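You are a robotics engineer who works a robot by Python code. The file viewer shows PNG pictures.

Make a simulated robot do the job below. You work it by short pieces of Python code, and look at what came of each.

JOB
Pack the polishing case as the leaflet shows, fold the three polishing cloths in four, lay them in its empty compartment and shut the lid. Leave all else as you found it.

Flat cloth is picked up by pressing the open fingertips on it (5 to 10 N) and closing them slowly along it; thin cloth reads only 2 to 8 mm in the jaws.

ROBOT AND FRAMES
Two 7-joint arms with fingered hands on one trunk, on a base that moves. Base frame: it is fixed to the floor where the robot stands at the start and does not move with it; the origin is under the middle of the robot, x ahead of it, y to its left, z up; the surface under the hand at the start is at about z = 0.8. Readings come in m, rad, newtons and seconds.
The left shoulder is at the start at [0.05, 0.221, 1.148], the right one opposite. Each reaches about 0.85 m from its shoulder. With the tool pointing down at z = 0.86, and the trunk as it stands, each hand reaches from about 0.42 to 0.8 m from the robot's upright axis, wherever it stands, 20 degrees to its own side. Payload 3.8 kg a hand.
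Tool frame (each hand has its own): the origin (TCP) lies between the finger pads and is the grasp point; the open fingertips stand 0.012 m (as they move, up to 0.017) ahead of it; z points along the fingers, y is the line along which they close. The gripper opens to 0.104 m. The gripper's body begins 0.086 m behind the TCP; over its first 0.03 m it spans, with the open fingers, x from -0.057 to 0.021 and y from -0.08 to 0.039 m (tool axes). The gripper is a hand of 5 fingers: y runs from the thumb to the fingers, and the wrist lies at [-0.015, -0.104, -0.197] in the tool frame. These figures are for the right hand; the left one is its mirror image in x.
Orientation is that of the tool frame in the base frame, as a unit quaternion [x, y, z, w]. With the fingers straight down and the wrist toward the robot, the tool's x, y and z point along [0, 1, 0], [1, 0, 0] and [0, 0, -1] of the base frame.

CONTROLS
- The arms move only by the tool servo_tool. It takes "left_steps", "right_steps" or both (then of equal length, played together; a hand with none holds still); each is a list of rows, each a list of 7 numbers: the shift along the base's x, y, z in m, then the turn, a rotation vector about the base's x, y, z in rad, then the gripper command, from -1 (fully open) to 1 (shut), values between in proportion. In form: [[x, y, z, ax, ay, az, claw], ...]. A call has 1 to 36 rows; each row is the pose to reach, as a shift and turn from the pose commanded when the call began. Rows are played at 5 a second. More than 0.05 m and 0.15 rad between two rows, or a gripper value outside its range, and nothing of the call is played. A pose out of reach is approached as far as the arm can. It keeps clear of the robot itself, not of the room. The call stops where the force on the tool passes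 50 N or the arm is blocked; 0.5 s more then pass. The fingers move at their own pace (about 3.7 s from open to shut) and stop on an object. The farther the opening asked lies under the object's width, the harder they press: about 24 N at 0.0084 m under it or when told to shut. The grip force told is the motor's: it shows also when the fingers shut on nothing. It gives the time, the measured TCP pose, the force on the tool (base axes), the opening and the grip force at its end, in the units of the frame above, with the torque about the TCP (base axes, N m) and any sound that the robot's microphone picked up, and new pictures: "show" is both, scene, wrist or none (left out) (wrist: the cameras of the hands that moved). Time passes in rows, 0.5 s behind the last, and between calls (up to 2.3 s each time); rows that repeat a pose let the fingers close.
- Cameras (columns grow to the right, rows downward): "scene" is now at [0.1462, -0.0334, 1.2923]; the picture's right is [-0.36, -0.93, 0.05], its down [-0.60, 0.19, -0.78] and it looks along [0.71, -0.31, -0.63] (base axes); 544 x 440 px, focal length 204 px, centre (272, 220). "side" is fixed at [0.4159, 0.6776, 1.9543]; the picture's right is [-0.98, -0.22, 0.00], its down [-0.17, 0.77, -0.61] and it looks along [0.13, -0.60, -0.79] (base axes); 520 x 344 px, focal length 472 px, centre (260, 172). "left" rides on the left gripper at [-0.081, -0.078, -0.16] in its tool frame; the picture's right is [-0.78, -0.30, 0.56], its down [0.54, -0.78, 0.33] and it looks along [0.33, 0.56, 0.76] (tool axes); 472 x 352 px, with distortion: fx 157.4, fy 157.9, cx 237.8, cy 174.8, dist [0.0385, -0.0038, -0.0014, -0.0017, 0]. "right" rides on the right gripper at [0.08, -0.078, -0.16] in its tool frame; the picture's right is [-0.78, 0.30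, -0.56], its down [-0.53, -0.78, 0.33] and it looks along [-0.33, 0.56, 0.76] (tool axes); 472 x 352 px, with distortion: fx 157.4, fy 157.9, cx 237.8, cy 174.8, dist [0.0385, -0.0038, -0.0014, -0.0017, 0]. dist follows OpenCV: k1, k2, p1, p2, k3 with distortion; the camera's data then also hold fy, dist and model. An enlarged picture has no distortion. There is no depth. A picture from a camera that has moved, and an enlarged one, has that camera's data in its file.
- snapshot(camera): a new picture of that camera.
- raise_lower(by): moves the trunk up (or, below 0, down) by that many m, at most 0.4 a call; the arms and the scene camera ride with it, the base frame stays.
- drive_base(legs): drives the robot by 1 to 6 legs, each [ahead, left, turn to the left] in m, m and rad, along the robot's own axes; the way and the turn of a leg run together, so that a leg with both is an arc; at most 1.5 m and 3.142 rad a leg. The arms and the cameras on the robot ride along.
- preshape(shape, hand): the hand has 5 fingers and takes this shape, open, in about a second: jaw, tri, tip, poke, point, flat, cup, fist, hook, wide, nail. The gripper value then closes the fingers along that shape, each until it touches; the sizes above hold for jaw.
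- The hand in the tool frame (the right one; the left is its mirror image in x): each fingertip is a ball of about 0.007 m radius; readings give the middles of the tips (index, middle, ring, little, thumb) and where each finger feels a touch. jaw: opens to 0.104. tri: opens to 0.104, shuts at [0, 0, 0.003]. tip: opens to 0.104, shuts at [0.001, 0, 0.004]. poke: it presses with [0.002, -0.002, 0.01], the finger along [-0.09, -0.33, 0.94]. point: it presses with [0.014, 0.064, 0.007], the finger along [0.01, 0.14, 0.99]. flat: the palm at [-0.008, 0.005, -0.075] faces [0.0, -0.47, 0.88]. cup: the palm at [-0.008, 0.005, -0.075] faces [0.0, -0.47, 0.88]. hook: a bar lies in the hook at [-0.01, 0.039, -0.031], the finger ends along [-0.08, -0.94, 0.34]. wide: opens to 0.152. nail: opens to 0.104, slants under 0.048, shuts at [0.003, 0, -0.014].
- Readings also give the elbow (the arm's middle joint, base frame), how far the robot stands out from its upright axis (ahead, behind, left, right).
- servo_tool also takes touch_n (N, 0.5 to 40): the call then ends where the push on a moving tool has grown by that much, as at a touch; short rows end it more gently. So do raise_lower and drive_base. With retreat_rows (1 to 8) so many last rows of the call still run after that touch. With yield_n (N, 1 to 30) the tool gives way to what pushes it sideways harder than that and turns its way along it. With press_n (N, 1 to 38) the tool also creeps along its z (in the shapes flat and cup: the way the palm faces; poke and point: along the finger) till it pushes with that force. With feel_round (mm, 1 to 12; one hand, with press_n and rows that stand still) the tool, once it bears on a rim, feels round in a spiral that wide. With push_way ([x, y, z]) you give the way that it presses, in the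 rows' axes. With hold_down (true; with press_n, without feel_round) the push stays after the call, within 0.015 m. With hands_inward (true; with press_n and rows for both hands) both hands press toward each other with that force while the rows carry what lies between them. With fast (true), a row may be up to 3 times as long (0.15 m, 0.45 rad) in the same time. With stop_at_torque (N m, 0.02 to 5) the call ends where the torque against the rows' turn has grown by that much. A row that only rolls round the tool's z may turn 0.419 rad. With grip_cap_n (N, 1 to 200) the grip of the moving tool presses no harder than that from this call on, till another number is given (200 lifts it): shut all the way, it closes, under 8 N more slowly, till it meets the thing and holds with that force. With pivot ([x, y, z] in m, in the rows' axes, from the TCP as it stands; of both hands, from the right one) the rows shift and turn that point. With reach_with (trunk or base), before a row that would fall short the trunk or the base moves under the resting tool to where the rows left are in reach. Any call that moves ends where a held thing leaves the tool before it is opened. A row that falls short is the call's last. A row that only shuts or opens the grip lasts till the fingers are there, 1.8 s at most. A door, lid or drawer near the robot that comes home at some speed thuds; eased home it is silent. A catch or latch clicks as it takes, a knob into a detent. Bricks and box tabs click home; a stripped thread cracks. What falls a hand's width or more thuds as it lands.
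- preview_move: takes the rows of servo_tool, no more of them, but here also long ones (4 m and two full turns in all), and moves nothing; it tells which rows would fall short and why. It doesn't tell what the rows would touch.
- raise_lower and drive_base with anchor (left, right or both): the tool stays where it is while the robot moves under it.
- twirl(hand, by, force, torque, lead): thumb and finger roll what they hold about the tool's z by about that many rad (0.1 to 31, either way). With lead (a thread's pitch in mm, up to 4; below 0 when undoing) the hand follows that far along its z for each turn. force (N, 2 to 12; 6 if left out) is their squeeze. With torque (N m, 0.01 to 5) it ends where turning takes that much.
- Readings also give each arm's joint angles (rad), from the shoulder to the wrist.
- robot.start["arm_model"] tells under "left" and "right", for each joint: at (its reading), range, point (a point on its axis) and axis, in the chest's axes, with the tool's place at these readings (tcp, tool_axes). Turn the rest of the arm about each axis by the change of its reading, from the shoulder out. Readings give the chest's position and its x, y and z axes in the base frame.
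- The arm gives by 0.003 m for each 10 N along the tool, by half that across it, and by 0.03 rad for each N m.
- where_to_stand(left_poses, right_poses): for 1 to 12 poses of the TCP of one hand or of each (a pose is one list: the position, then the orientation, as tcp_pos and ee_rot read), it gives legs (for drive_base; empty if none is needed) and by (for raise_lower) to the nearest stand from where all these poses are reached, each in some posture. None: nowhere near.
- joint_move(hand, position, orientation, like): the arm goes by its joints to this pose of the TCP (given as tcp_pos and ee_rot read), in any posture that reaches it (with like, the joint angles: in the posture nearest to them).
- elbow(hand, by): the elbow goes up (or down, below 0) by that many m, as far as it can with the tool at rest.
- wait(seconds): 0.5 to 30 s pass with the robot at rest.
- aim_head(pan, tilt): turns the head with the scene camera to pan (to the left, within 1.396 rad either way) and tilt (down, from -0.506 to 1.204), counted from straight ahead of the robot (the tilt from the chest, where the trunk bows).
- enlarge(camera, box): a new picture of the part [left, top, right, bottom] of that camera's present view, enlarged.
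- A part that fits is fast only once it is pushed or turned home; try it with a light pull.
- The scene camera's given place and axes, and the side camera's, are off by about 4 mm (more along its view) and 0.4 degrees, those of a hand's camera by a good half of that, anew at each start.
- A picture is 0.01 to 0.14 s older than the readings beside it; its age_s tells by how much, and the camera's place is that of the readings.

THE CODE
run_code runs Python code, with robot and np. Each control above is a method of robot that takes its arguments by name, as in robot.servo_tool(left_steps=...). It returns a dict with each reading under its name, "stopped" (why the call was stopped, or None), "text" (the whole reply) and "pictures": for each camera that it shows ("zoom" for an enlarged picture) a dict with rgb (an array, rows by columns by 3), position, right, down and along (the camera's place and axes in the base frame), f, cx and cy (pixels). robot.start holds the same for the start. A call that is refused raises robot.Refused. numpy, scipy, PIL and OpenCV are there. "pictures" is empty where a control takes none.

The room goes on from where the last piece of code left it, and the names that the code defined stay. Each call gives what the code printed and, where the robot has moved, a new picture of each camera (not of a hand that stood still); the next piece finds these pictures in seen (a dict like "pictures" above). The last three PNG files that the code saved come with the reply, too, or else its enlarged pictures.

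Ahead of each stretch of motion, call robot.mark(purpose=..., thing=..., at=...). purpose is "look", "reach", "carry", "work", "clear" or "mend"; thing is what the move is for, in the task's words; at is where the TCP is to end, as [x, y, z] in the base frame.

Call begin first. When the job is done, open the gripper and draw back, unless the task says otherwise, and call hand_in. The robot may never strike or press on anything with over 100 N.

Request:
begin()

```text
The code runs in /workdir/runs/start0.
time_s: 0.0
left_tcp_pos: [0.4963, -0.0062, 1.091]
left_ee_rot: [0.707, 0.707, -0.004, -0.002]
left_force: [0.0, 0.0, 0.0]
left_moment: [0.0, 0.0, 0.0]
left_grip_width: 0.1037
left_grip_force: 0.0
left_shape: jaw
left_fingertips: [[-0.0057, 0.0581, 0.0028], [0.0115, 0.0592, 0.0036], [0.0282, 0.06, 0.0007], [0.0426, 0.0565, -0.0192], [0.0002, -0.0596, 0.0014]]
left_joint angles: [1.864, 0.431, -1.321, 1.82, 1.154, -1.703, 1.306]
left_elbow: [0.323, 0.3169, 1.1971]
right_tcp_pos: [0.469, -0.3799, 1.1475]
right_ee_rot: [0.707, 0.707, -0.002, -0.004]
right_force: [0.0, 0.0, 0.0]
right_moment: [0.0, 0.0, 0.0]
right_grip_width: 0.1037
right_grip_force: 0.1
right_shape: jaw
right_fingertips: [[0.0059, 0.0575, 0.0026], [-0.0114, 0.0596, 0.0041], [-0.0286, 0.0593, 0.0], [-0.0436, 0.0575, -0.0188], [0.0007, -0.0591, 0.0018]]
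right_joint angles: [0.218, 1.862, 0.337, 1.892, 1.738, -1.269, 0.424]
right_elbow: [0.0712, -0.498, 1.2431]
trunk travel left (down, up): [-0.226, 0.23]
robot x, y, heading: [-0.0016, -0.001, -0.001]
stands out: [0.57, 0.32, 0.38, 0.57]
chest position: [0.0107, 0.0001, 1.1532]
chest axes: [[0.9902, 0.0, -0.14], [0.0, 1.0, 0.0001], [0.14, -0.0001, 0.9902]]
head pan, tilt: [-0.375, 0.548]
at 0 s; pictures: scene, right, left, side
```

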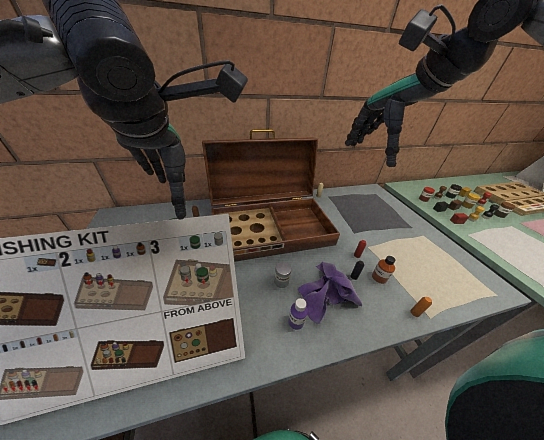

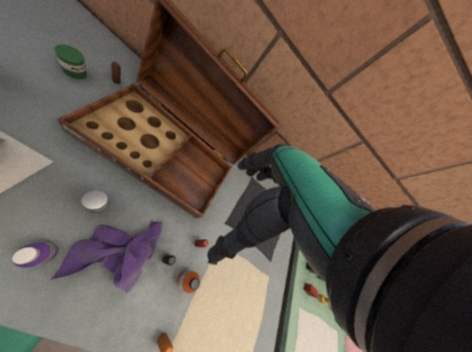

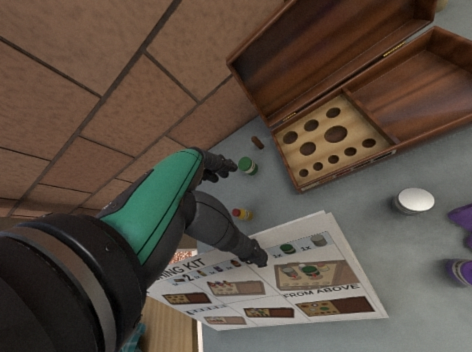

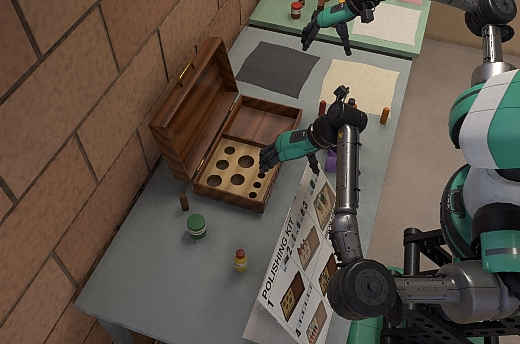

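```python
from PIL import Image
import cv2, json
def sv(p,name,scale=1):
    im=Image.fromarray(p['rgb'])
    if scale!=1: im=im.resize((int(im.width*scale),int(im.height*scale)),Image.LANCZOS)
    im.save(name)
def zoom(cam,box,name=None):
    r=robot.enlarge(camera=cam,box=box)
    p=r['pictures']['zoom']
    if name: sv(p,name)
    return p
print(robot.start.keys())
p=zoom('scene',[0,215,250,425],'a.png'); print(p['rgb'].shape, {k:v for k,v in p.items() if k!='rgb'})
zoom('scene',[150,225,250,305],'b.png')
zoom('scene',[160,295,250,375],'c.png')
```

```text
dict_keys(['stopped', 'text', 'time_s', 'left_tcp_pos', 'left_ee_rot', 'left_force', 'left_moment', 'left_grip_width', 'left_grip_force', 'left_shape', 'left_fingertips', 'left_joint angles', 'left_elbow', 'right_tcp_pos', 'right_ee_rot', 'right_force', 'right_moment', 'right_grip_width', 'right_grip_force', 'right_shape', 'right_fingertips', 'right_joint angles', 'right_elbow', 'trunk travel left (down, up)', 'robot x, y, heading', 'stands out', 'chest position', 'chest axes', 'head pan, tilt', 'pictures', 'arm_model'])
(440, 544, 3) {'position': array([ 0.1462, -0.0334,  1.2923]), 'right': array([-0.3629, -0.9304,  0.0512]), 'down': array([-0.5999,  0.1912, -0.7769]), 'along': array([ 0.713 , -0.3127, -0.6276]), 'f': 428.1, 'cx': 569.9, 'cy': 10.5, 'age_s': 0.032}
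at 0 s; pictures: a.png, b.png, c.png
```

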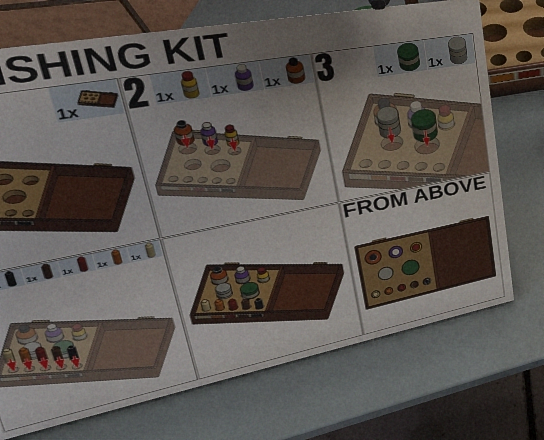

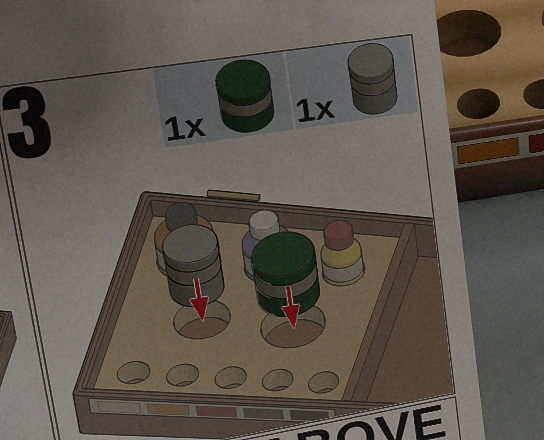

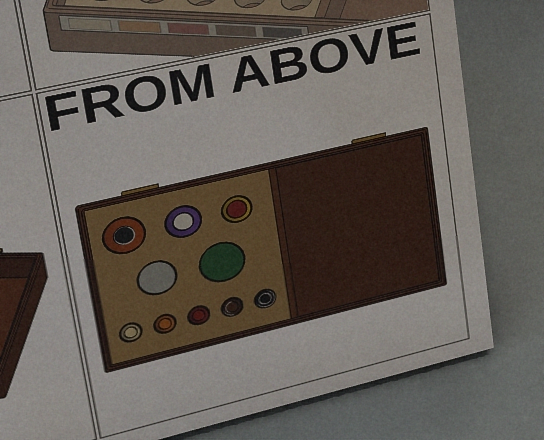

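```python
zoom('scene',[0,320,95,400],'a.png')
zoom('scene',[60,235,160,315],'b.png')
zoom('scene',[80,315,170,385],'c.png')
```

```text
at 0 s; pictures: a.png, b.png, c.png
```

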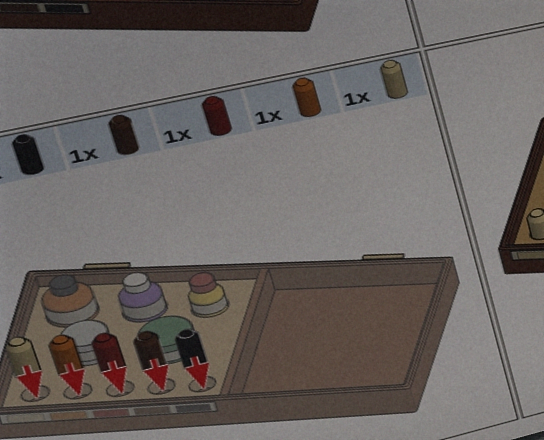

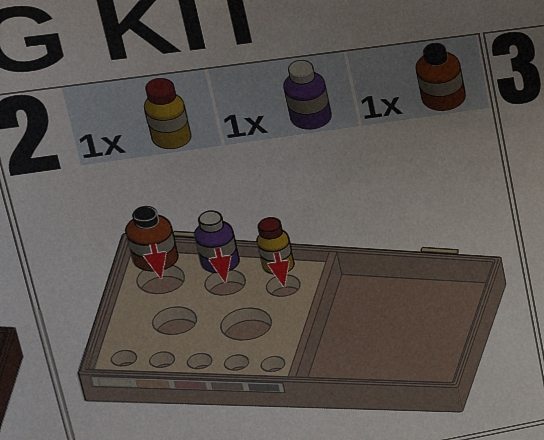

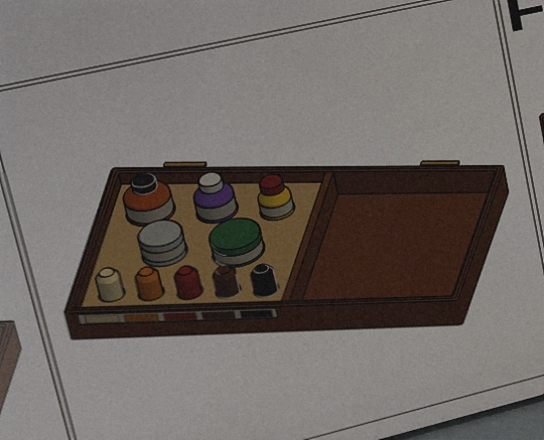

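```python
zoom('scene',[180,115,350,275],'a.png')
zoom('scene',[265,225,445,345],'b.png')
zoom('side',[140,30,330,290],'c.png')
```

```text
at 0 s; pictures: a.png, b.png, c.png
```

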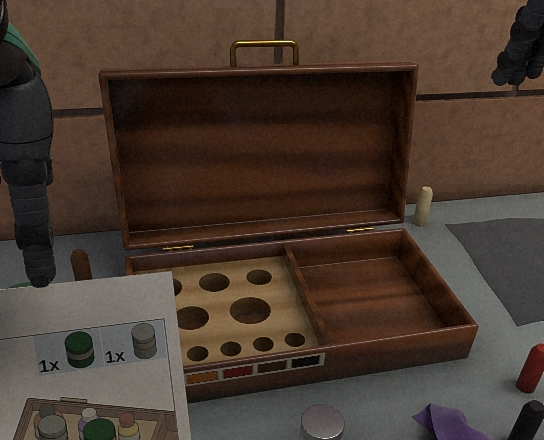

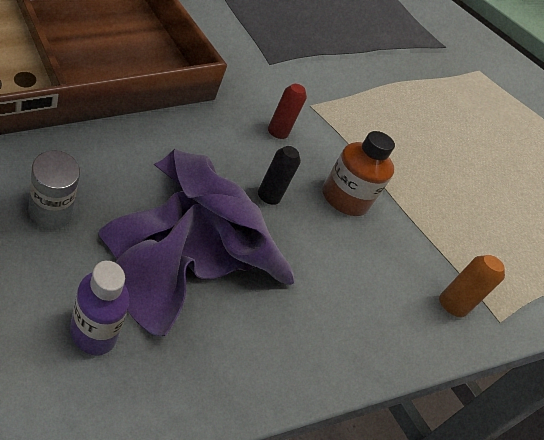

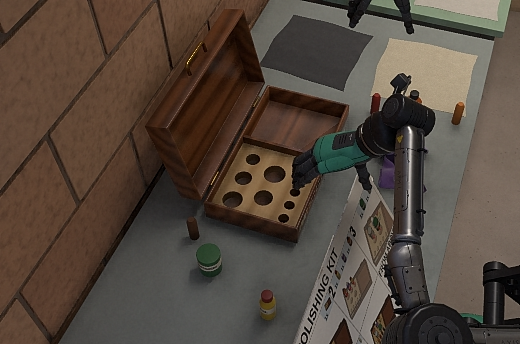

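```python
from scipy.spatial.transform import Rotation as Rot
np.set_printoptions(precision=4,suppress=True,linewidth=160)
def ray(p,u,v):
    if 'dist' in p and p['dist'] is not None:
        K=np.array([[p['f'],0,p['cx']],[0,p.get('fy',p['f']),p['cy']],[0,0,1]])
        x,y=cv2.undistortPoints(np.array([[[u,v]]],float),K,np.array(p['dist'],float))[0,0]
    else:
        x,y=(u-p['cx'])/p['f'],(v-p['cy'])/p['f']
    d=np.array(p['right'])*x+np.array(p['down'])*y+np.array(p['along'])
    return np.array(p['position'],float),d/np.linalg.norm(d)
def onz(p,u,v,z):
    o,d=ray(p,u,v); return o+d*(z-o[2])/d[2]
def tri(*obs):
    A=np.zeros((3,3));b=np.zeros(3);rs=[]
    for p,u,v in obs:
        o,d=ray(p,u,v);M=np.eye(3)-np.outer(d,d);A+=M;b+=M@o;rs.append((o,M))
    X=np.linalg.solve(A,b)
    return X,[round(float(np.linalg.norm(M@(X-o))),4) for o,M in rs]
def proj(p,X):
    X=np.atleast_2d(np.array(X,float))-np.array(p['position'])
    c=np.stack([X@np.array(p['right']),X@np.array(p['down']),X@np.array(p['along'])],1)
    if 'dist' in p and p['dist'] is not None:
        K=np.array([[p['f'],0,p['cx']],[0,p.get('fy',p['f']),p['cy']],[0,0,1]])
        return cv2.projectPoints(c.reshape(-1,1,3),np.zeros(3),np.zeros(3),K,np.array(p['dist'],float))[0].reshape(-1,2)
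    return np.stack([c[:,0]/c[:,2]*p['f']+p['cx'],c[:,1]/c[:,2]*p['f']+p['cy']],1)
S0=robot.start['pictures']
for k,p in S0.items(): print(k,{a:b for a,b in p.items() if a!='rgb'})
print(robot.start['arm_model'])
z1=zoom('side',[170,120,290,230],'a.png')
z2=zoom('left',[260,70,400,200],'b.png')
z3=zoom('right',[50,70,190,190],'c.png')
```

```text
scene {'position': array([ 0.1462, -0.0334,  1.2923]), 'right': array([-0.3629, -0.9304,  0.0512]), 'down': array([-0.5999,  0.1912, -0.7769]), 'along': array([ 0.713 , -0.3127, -0.6276]), 'f': 204.3, 'cx': 272.0, 'cy': 220.0, 'age_s': 0.032}
right {'position': array([ 0.3921, -0.3002,  1.3074]), 'right': array([ 0.303 , -0.7768,  0.5521]), 'down': array([-0.7797, -0.5351, -0.3251]), 'along': array([ 0.548 , -0.332 , -0.7678]), 'f': 157.4, 'cx': 237.8, 'cy': 174.8, 'fy': 157.9, 'dist': array([ 0.0385, -0.0038, -0.0014, -0.0017,  0.    ]), 'model': 'radial', 'age_s': 0.037}
left {'position': array([ 0.4191, -0.0856,  1.2503]), 'right': array([-0.3016, -0.7771, -0.5524]), 'down': array([-0.7806,  0.5339, -0.325 ]), 'along': array([ 0.5475,  0.3332, -0.7677]), 'f': 157.4, 'cx': 237.8, 'cy': 174.8, 'fy': 157.9, 'dist': array([ 0.0385, -0.0038, -0.0014, -0.0017,  0.    ]), 'model': 'radial', 'age_s': 0.04}
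side {'position': array([0.4159, 0.6776, 1.9543]), 'right': array([-0.9757, -0.2189,  0.    ]), 'down': array([-0.1727,  0.77  , -0.6142]), 'along': array([ 0.1345, -0.5993, -0.7891]), 'f': 472.2, 'cx': 260.0, 'cy': 172.0, 'age_s': 0.077}
{'left': {'at': [1.86419, 0.43127, -1.32104, 1.8209, 1.15384, -1.70414, 1.3062], 'range': [[-1.15192, 2.96706], [-0.40143, 2.56563], [-2.56563, 2.56563], [0.03491, 2.51327], [-2.86234, 2.86234], [-2.00713, 2.00713], [-3.00197, 3.00197]], 'point': [[0.0397, 0.1522, 0.0002], [0.0397, 0.2212, 0.0002], [0.1159, 0.2578, 0.0232], [0.303, 0.3172, 0.0874], [0.3398, 0.2224, 0.1267], [0.3601, 0.0091, 0.1887], [0.3986, 0.009, 0.1495]], 'axis': [[0.0, -1.0, 0.0001], [-0.2894, 0.0001, 0.9572], [-0.8696, -0.418, -0.2629], [0.3793, -0.2246, -0.8976], [-0.091, 0.9563, -0.2778], [-0.6883, -0.262, -0.6765], [-0.7012, 0.0014, 0.713]], 'slides': [False, False, False, False, False, False, False], 'tcp': [0.4894, -0.0062, 0.0068], 'tool_axes': [[0.0006, 1.0, -0.0013], [0.9914, -0.0005, 0.1309], [0.1309, -0.0014, -0.9914]]}, 'right': {'at': [0.21886, 1.86157, 0.33632, 1.89264, 1.73817, -1.26868, 0.42464], 'range': [[-1.15192, 2.96706], [-0.40143, 2.56563], [-2.56563, 2.56563], [0.03491, 2.51327], [-2.86234, 2.86234], [-2.00713, 2.00713], [-3.00197, 3.00197]], 'point': [[0.0397, -0.152, 0.0002], [0.0397, -0.221, 0.0002], [0.0342, -0.3049, 0.0248], [0.0467, -0.4979, 0.0972], [0.1399, -0.4827, 0.1517], [0.3247, -0.3951, 0.2407], [0.3633, -0.395, 0.2015]], 'axis': [[0.0, -1.0, 0.0001], [-0.9761, 0.0, -0.2174], [-0.0623, -0.958, 0.28], [-0.5187, 0.2708, 0.811], [0.8286, 0.3928, 0.3988], [0.2941, -0.9117, 0.287], [0.7013, 0.0019, -0.7128]], 'slides': [False, False, False, False, False, False, False], 'tcp': [0.4541, -0.3796, 0.0588], 'tool_axes': [[-0.0004, 1.0, 0.0022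], [0.9914, 0.0001, 0.1311], [0.1311, 0.0022, -0.9914]]}}
at 0 s; pictures: a.png, b.png, c.png
```

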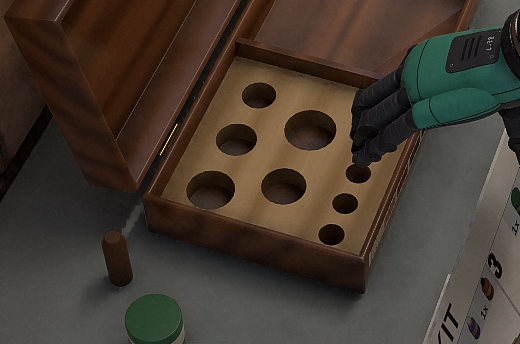

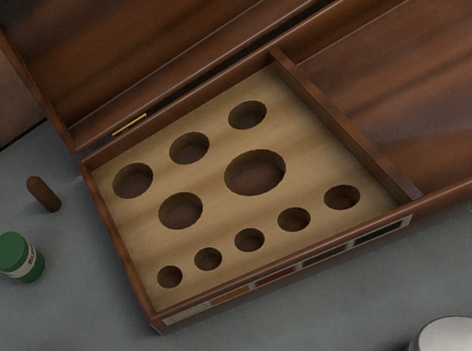

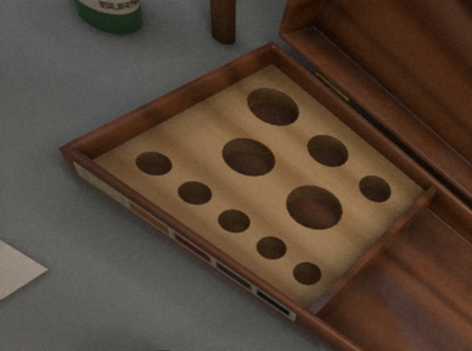

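```python
z4=zoom('scene',[200,190,345,265])
sv(z4,'a.png',2)
H={'orange':[(z1,211,190),(z2,132.5,180),(z3,273,106)],
'purple':[(z1,236,139),(z2,189.5,148),(z3,327.5,150.5)],
'yellow':[(z1,259,95.5),(z2,247,115),(z3,374.5,189)],
'silver':[(z1,283.5,186),(z2,180.5,210.5),(z3,248,156.5)],
'green':[(z1,310,130),(z2,254.5,172),(z3,314,207)],
's1':[(z1,331.5,234),(z2,169.5,276.5),(z3,153,163.5)],
's2':[(z1,345,203),(z2,207.5,258.5),(z3,194.5,192.5)],
's3':[(z1,358,173),(z2,249,239.5),(z3,233.5,220.5)],
's4':[(z2,294,219),(z3,271,247.5)],
's5':[(z2,342,197),(z3,306.5,273)]}
for k,o in H.items(): print(k,*tri(*o))
print('FL corner top',*tri((z1,368,258),(z2,153,318),(z3,60,148)))
print('BL corner top',*tri((z1,143,196),(z2,80,162),(z3,275,43)))
```

```text
orange [ 0.7279 -0.1108  0.8289] [0.0058, 0.0038, 0.002]
purple [ 0.7206 -0.1751  0.8287] [0.0067, 0.0043, 0.0024]
yellow [ 0.7137 -0.2341  0.8283] [0.0064, 0.004, 0.0025]
silver [ 0.6613 -0.1301  0.83  ] [0.0059, 0.0038, 0.0021]
green [ 0.6531 -0.202   0.83  ] [0.0059, 0.0037, 0.0022]
s1 [ 0.6042 -0.0858  0.8312] [0.0053, 0.0034, 0.002]
s2 [ 0.6002 -0.123   0.8315] [0.005, 0.0034, 0.0018]
s3 [ 0.596  -0.1603  0.8315] [0.0051, 0.0035, 0.0018]
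s4 [ 0.5909 -0.1969  0.8269] [0.0007, 0.0007]
s5 [ 0.5866 -0.2342  0.8268] [0.0007, 0.0007]
FL corner top [ 0.5646 -0.0525  0.8564] [0.0023, 0.001, 0.0014]
BL corner top [ 0.7817 -0.0759  0.8473] [0.0069, 0.0055, 0.0015]
at 0 s; pictures: a.png
```

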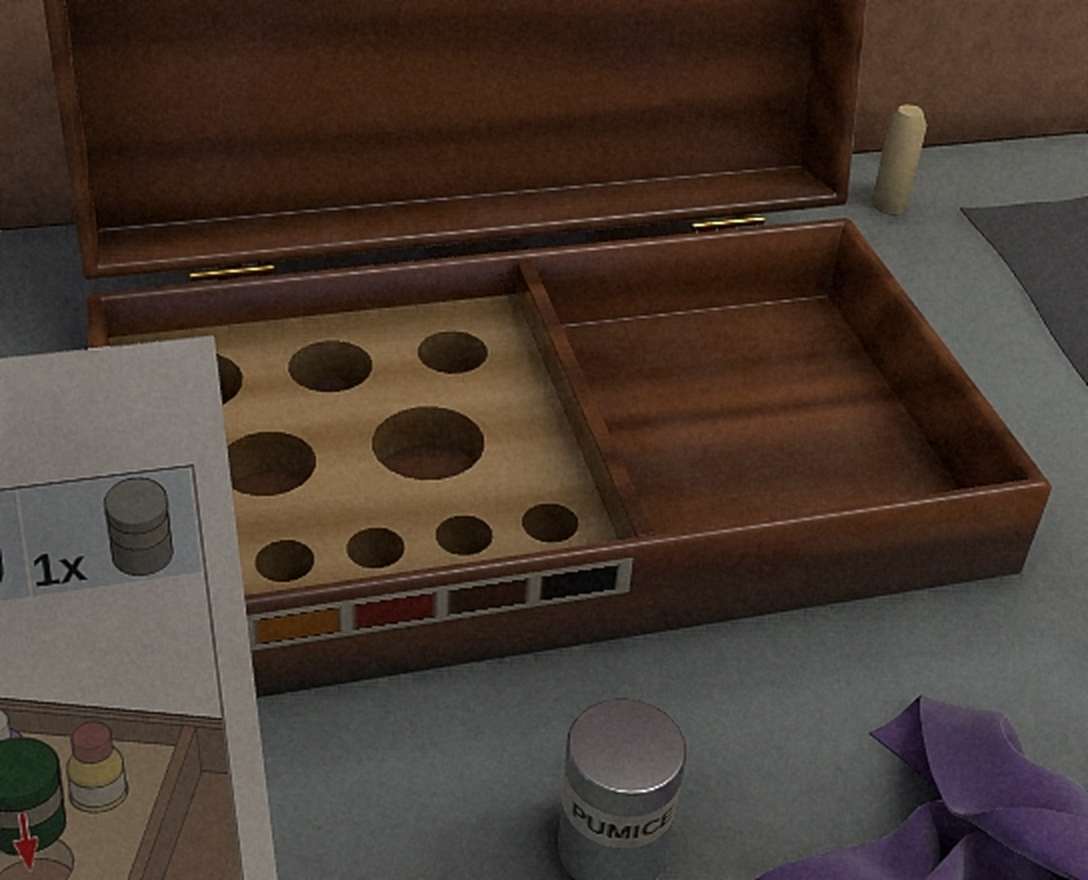

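```python
za=zoom('side',[160,185,280,285]); sv(za,'a.png',2)
zb=zoom('left',[200,120,300,230]); sv(zb,'b.png',2)
zc=zoom('right',[40,30,140,110]); sv(zc,'c.png',2)
```

```text
at 0 s; pictures: a.png, b.png, c.png
```

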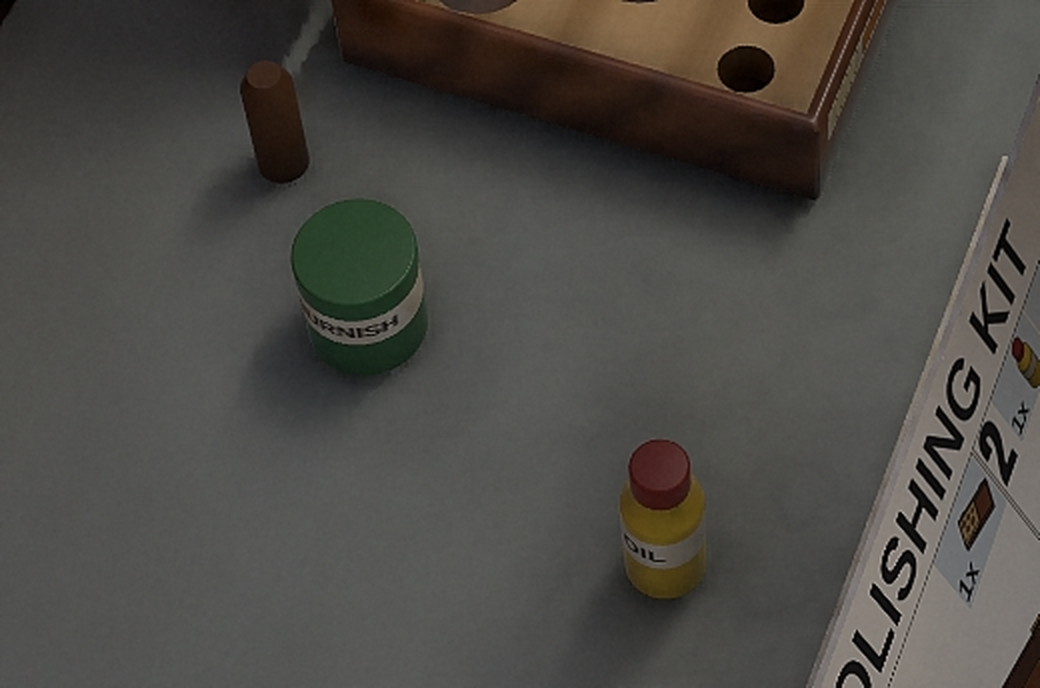

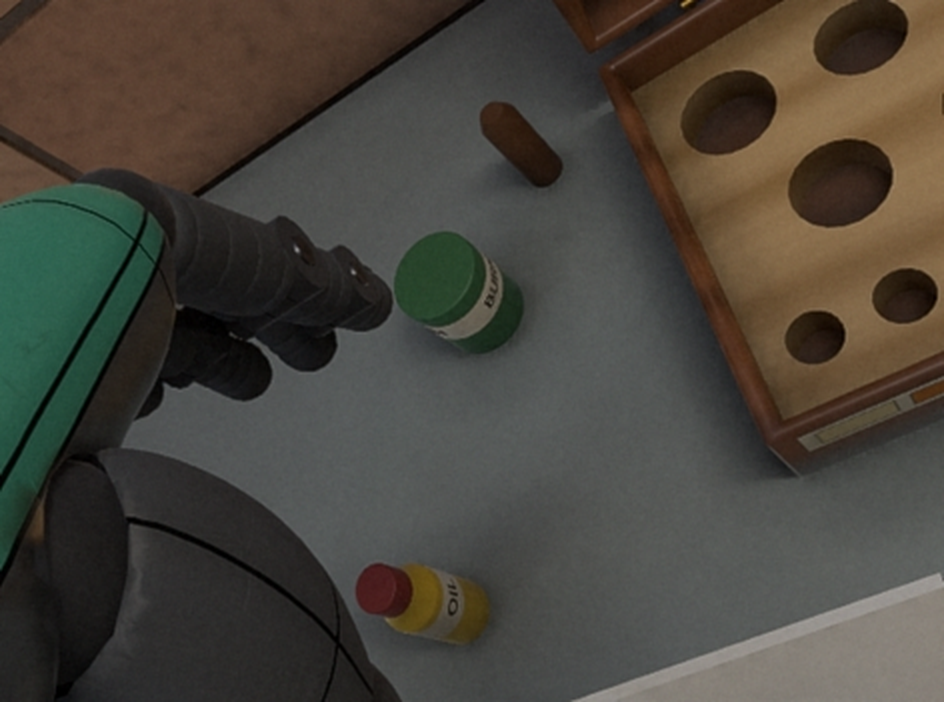

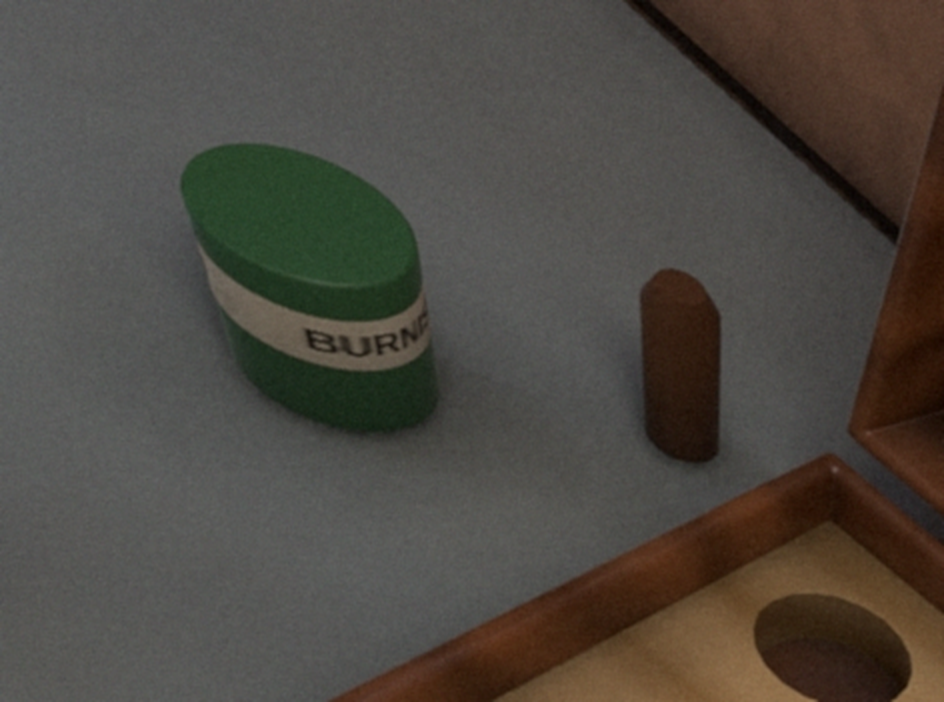

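```python
zd=zoom('right',[0,180,230,352]); sv(zd,'a.png',2)
ze=zoom('scene',[265,225,445,345]); sv(ze,'b.png',2)
zf=zoom('side',[225,20,425,160]); sv(zf,'c.png',2)
```

```text
at 0 s; pictures: a.png, b.png, c.png
```

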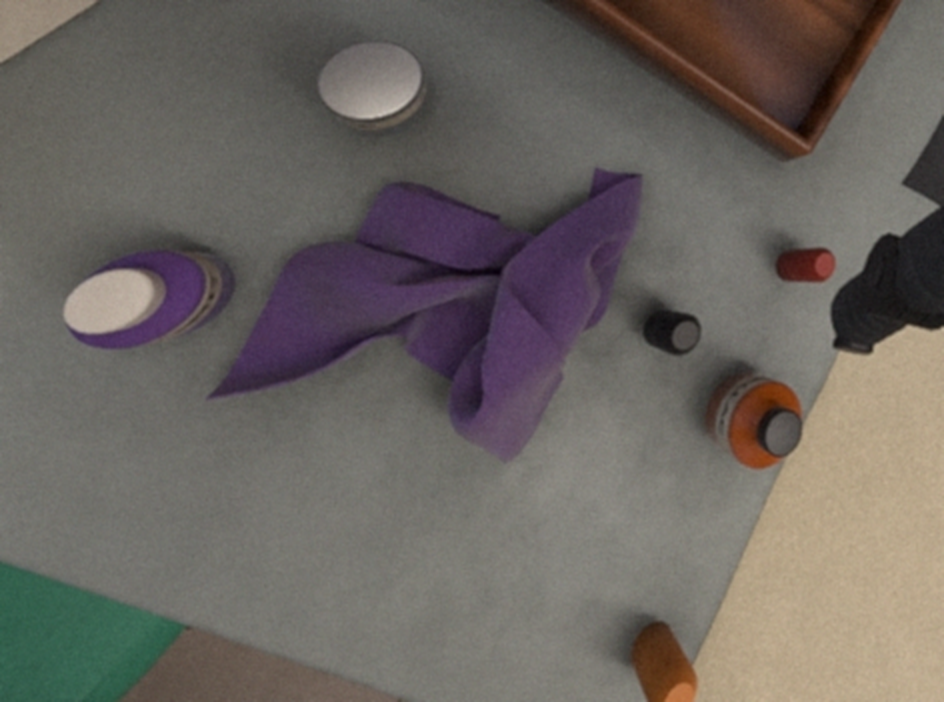

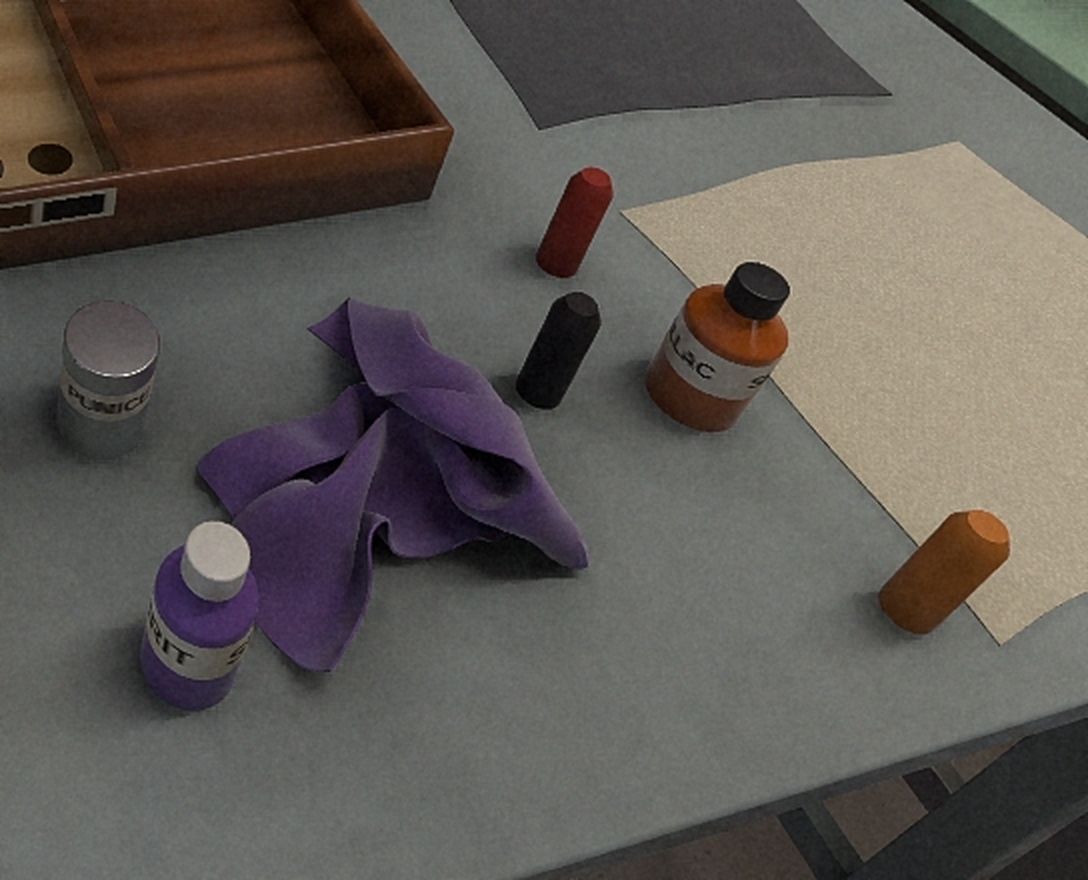

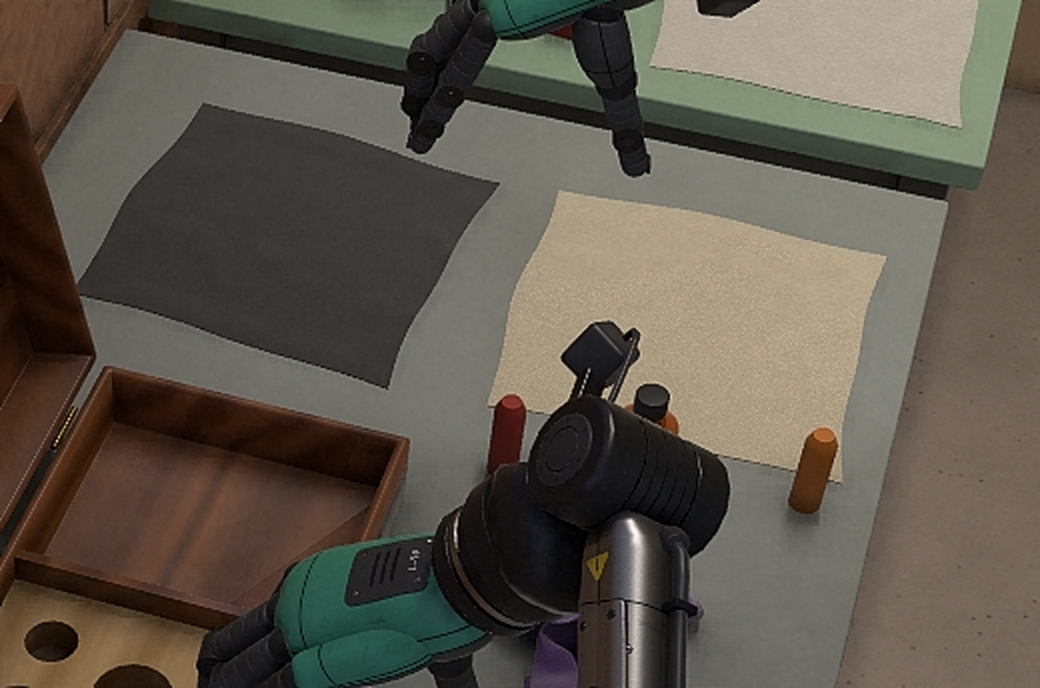

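```python
from scipy.optimize import least_squares
for p,c in [(z1,'side'),(z2,'left'),(z3,'right'),(z4,'scene'),(za,'side'),(zb,'left'),(zc,'right'),(zd,'right'),(ze,'scene'),(zf,'side')]: p['cam']=c
for c in S0: S0[c]['cam']=c
def h(p,u,v): return (p,u/2,v/2)
P={k:list(v) for k,v in H.items()}
P['purple'].append(h(z4,330,366));P['yellow'].append(h(z4,452.5,352.5));P['green'].append(h(z4,428,443))
P['s2'].append(h(z4,284.5,560.5));P['s3'].append(h(z4,375,548));P['s4'].append(h(z4,464,535.5));P['s5'].append(h(z4,550,523))
P['brown_t']=[h(za,265,74),h(zc,673,287),h(zb,494,116)]
P['green_t']=[h(za,355,251),h(zb,438,277),h(zc,300,214)]
P['yellow_t']=[h(za,659,465),h(zb,377,588)]
P['silver_t']=[h(zd,370,81),h(ze,111,338)]
P['purple_t']=[h(zd,110,302),h(ze,218,549)]
P['black_t']=[h(zd,685,335),h(ze,581,304)]
P['red_t']=[h(zd,825,264),h(ze,595,178),h(zf,511,401)]
P['orangeB_t']=[h(zd,782,433),h(ze,762,282),h(zf,651,393)]
P['orangeS_t']=[h(ze,989,527),h(zf,823,436)]
P['cr_FL']=[h(ze,621,213),h(zf,488,405)]
P['cr_FR']=[h(ze,960,142),h(zf,559,191)]
P['cr_NL']=[h(ze,1001,644),h(zf,843,483)]
P['gr_NL']=[h(ze,539,129),h(zf,388,388),h(zd,903,183)]
P['gr_NR']=[h(ze,892,95),h(zf,500,183)]
P['case_FRt']=[h(ze,453,128),h(zf,410,438)]
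P['case_BRt']=[h(z4,847,220),h(zf,105,367)]
P['pc_a']=[h(zd,208,399),h(ze,328,671)]
P['pc_b']=[h(zd,596,168),h(ze,308,329)]
P['pc_c']=[h(zd,642,176),h(ze,349,298)]
cams=['scene','side','left','right']
def corr(p,e):
    q=dict(p); Rm=np.stack([p['right'],p['down'],p['along']],1)
    R2=Rm@Rot.from_rotvec(e[3:]).as_matrix()
    q['position']=np.array(p['position'])+Rm@e[:3]; q['right'],q['down'],q['along']=R2.T
    return q
names=list(P)
X0=np.array([tri(*P[k])[0] for k in names])
def res(x):
    E={c:x[6*i:6*i+6] for i,c in enumerate(cams)}
    X=x[24:].reshape(-1,3); r=[]
    for k,Xk in zip(names,X):
        for p,u,v in P[k]:
            o,d=ray(corr(p,E[p['cam']]),u,v); w=Xk-o
            r+=list((w-d*(w@d))/0.0007)
    for c in cams:
        s=1 if c in('scene','side') else 0.8
        r+=list(E[c][:3]/(0.004*s))+list(E[c][3:]/(0.006*s))
    hz=np.array([X[names.index(k)][2] for k in H]); r+=list((hz-hz.mean())/0.0003)
    cz=np.array([X[names.index(k)][2] for k in names if k[:3] in('cr_','gr_')]); r+=list((cz-cz.mean())/0.001)
    return np.array(r)
sol=least_squares(res,np.r_[np.zeros(24),X0.ravel()],loss='soft_l1')
E0={c:sol.x[6*i:6*i+6] for i,c in enumerate(cams)}
print(E0)
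W0=dict(zip(names,sol.x[24:].reshape(-1,3)))
for k in names: print(k,W0[k],tri(*[(corr(p,E0[p['cam']]),u,v) for p,u,v in P[k]])[1])
```

```text
{'scene': array([-0.0004,  0.0001,  0.008 ,  0.0015, -0.0009, -0.0027]), 'side': array([ 0.0006,  0.0062,  0.0003, -0.0011,  0.0014, -0.0027]), 'left': array([-0.001 , -0.0006, -0.0034,  0.0024, -0.0047,  0.0023]), 'right': array([ 0.0007,  0.0006, -0.0004, -0.0001,  0.0007,  0.0018])}
orange [ 0.7293 -0.1091  0.825 ] [0.0006, 0.0005, 0.0001]
purple [ 0.7218 -0.1739  0.825 ] [0.0003, 0.0003, 0.0004, 0.0004]
yellow [ 0.7146 -0.2333  0.8249] [0.0001, 0.0002, 0.0006, 0.0004]
silver [ 0.6627 -0.1286  0.825 ] [0.0001, 0.0002, 0.0002]
green [ 0.6543 -0.2012  0.825 ] [0.0002, 0.0003, 0.0003, 0.0]
s1 [ 0.6055 -0.0838  0.8251] [0.0002, 0.0004, 0.0003]
s2 [ 0.6015 -0.1216  0.8251] [0.0003, 0.0005, 0.0002, 0.0002]
s3 [ 0.5971 -0.1593  0.825 ] [0.0001, 0.0002, 0.0001, 0.0002]
s4 [ 0.5926 -0.1973  0.825 ] [0.0001, 0.0002, 0.0002]
s5 [ 0.5882 -0.235   0.825 ] [0.0001, 0.0003, 0.0002]
brown_t [ 0.7904 -0.0146  0.8579] [0.0008, 0.0005, 0.0003]
green_t [0.7321 0.0531 0.8495] [0.0001, 0.001, 0.001]
yellow_t [0.5876 0.1307 0.8736] [0.0001, 0.0001]
silver_t [ 0.448  -0.2067  0.8552] [0.0002, 0.0002]
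purple_t [ 0.3353 -0.1962  0.8787] [0.0001, 0.0001]
black_t [ 0.3943 -0.416   0.8583] [0.0001, 0.0001]
red_t [ 0.4592 -0.4803  0.8576] [0.0004, 0.0004, 0.0005]
orangeB_t [ 0.3677 -0.4872  0.8774] [0.0006, 0.0007, 0.0011]
orangeS_t [ 0.2514 -0.4974  0.8556] [0.0007, 0.0007]
cr_FL [ 0.4772 -0.5416  0.7932] [0.0002, 0.0002]
cr_FR [ 0.4579 -0.7907  0.793 ] [0.0004, 0.0004]
cr_NL [ 0.2261 -0.5202  0.7933] [0.0002, 0.0002]
gr_NL [ 0.5505 -0.5433  0.7931] [0.0005, 0.0007, 0.0008]
gr_NR [ 0.5044 -0.7884  0.7934] [0.0003, 0.0003]
case_FRt [ 0.5206 -0.44    0.849 ] [0.0002, 0.0002]
case_BRt [ 0.7379 -0.4657  0.8449] [0.0002, 0.0002]
pc_a [ 0.3048 -0.2375  0.8172] [0.0003, 0.0003]
pc_b [ 0.4637 -0.3283  0.7929] [0.0, 0.0]
pc_c [ 0.4704 -0.3558  0.7984] [0.0003, 0.0003]
at 0 s; pictures: none, as the robot has not moved
```

```python
ZT=0.793
def C(p,cam=None):
    return corr(p,E0[cam or p['cam']])
def ortho(p,z,xr,yr,res=0.001,grid=0.05):
    xs=np.arange(xr[1],xr[0],-res); ys=np.arange(yr[1],yr[0],-res)
    YY,XX=np.meshgrid(ys,xs)
    pts=np.stack([XX.ravel(),YY.ravel(),np.full(XX.size,z)],1)
    uv=proj(p,pts).astype(np.float32)-0.5
    dep=(pts-p['position'])@p['along']; uv[dep<0.01]=-10
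    im=cv2.remap(p['rgb'],uv[:,0].reshape(XX.shape),uv[:,1].reshape(XX.shape),cv2.INTER_CUBIC)
    im=np.ascontiguousarray(im)
    if grid:
        ov=im.copy()
        for x in np.arange(np.ceil(xr[0]/grid)*grid,xr[1],grid):
            r=int(round((xr[1]-x)/res)); cv2.line(ov,(0,r),(im.shape[1],r),(0,255,255),1)
        for y in np.arange(np.ceil(yr[0]/grid)*grid,yr[1],grid):
            c=int(round((yr[1]-y)/res)); cv2.line(ov,(c,0),(c,im.shape[0]),(0,255,255),1)
        im=cv2.addWeighted(im,0.78,ov,0.22,0)
        for x in np.arange(np.ceil(xr[0]/grid)*grid,xr[1],grid):
            r=int(round((xr[1]-x)/res)); cv2.putText(im,'%.2f'%x,(2,r-2),0,0.4,(255,255,0),1)
        for y in np.arange(np.ceil(yr[0]/grid)*grid,yr[1],grid):
            c=int(round((yr[1]-y)/res)); cv2.putText(im,'%.2f'%y,(c+2,12),0,0.4,(255,255,0),1)
    return im
def svi(im,n): Image.fromarray(im).save(n)
svi(ortho(C(S0['scene']),ZT,(0.0,1.1),(-1.1,0.5),0.0014,0.1),'a.png')
svi(ortho(C(S0['side']),ZT,(-0.2,1.1),(-1.1,0.6),0.0014,0.1),'b.png')
sv(S0['side'],'c.png',2)
```

```text
at 0 s; pictures: a.png, b.png, c.png
```

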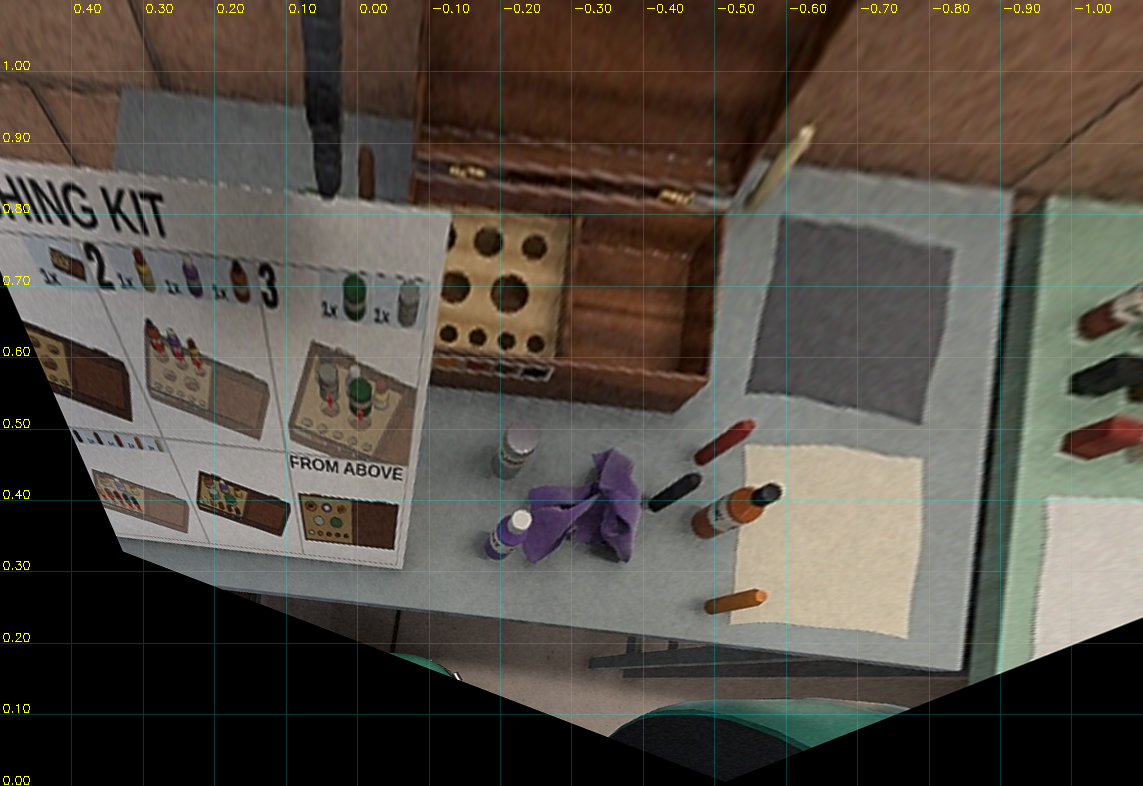

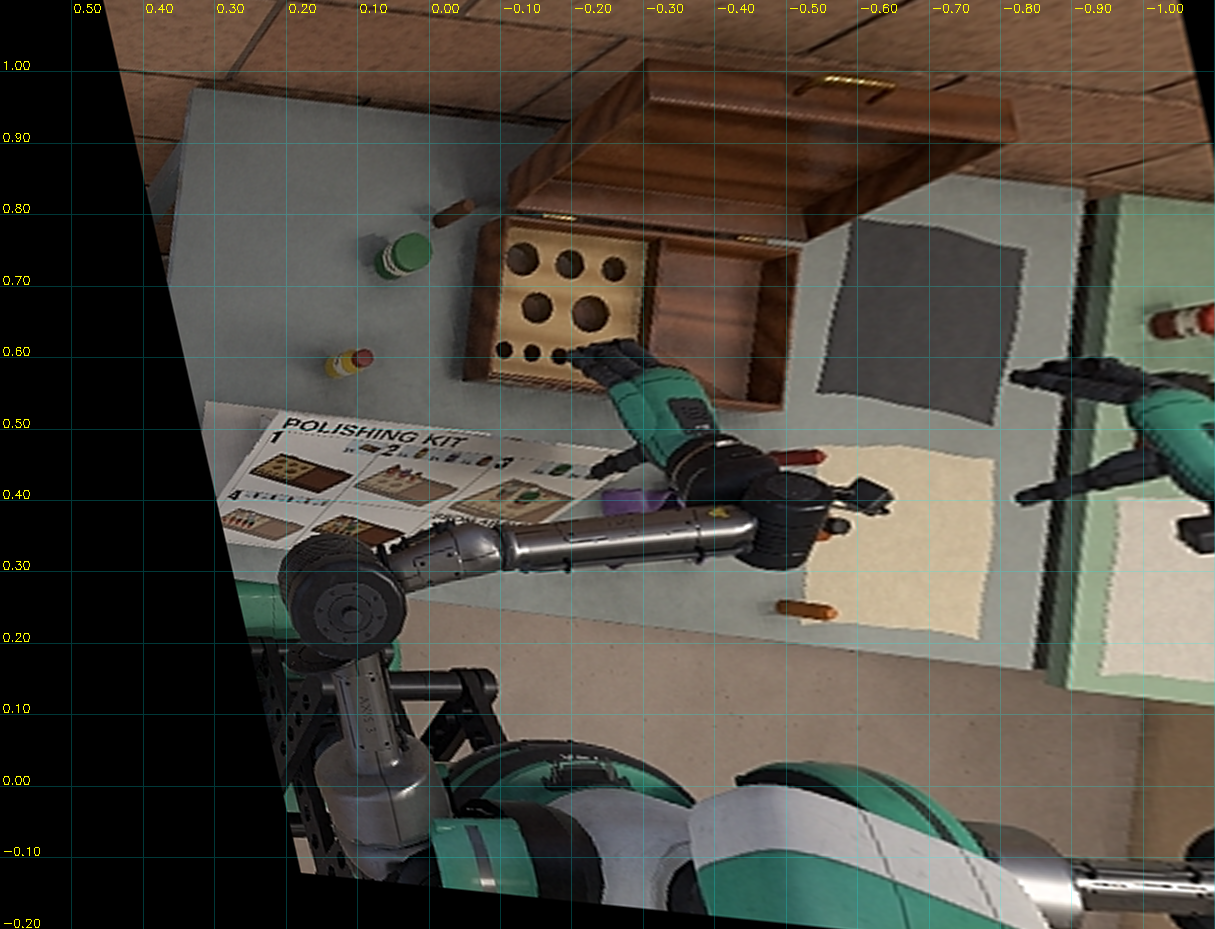

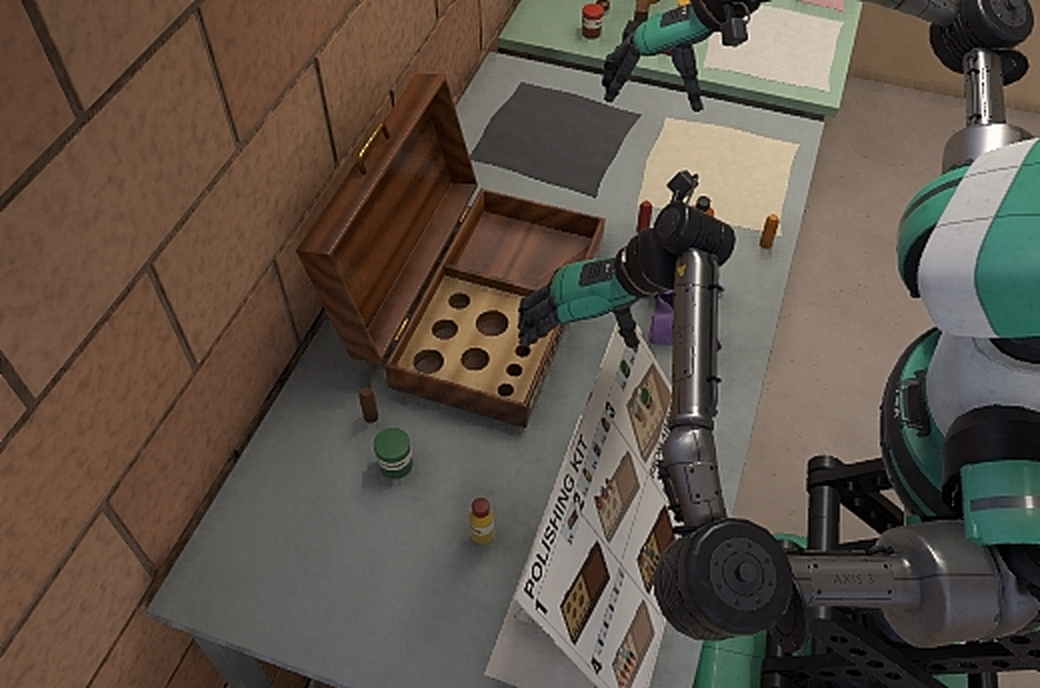

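```python
zg=zoom('left',[180,190,400,340]); zg['cam']='left'; sv(zg,'a.png',2)
zh=zoom('side',[135,25,265,195]); zh['cam']='side'; sv(zh,'b.png',2)
zi=zoom('scene',[180,115,350,275]); zi['cam']='scene'; sv(zi,'c.png',2)
```

```text
at 0 s; pictures: a.png, b.png, c.png
```

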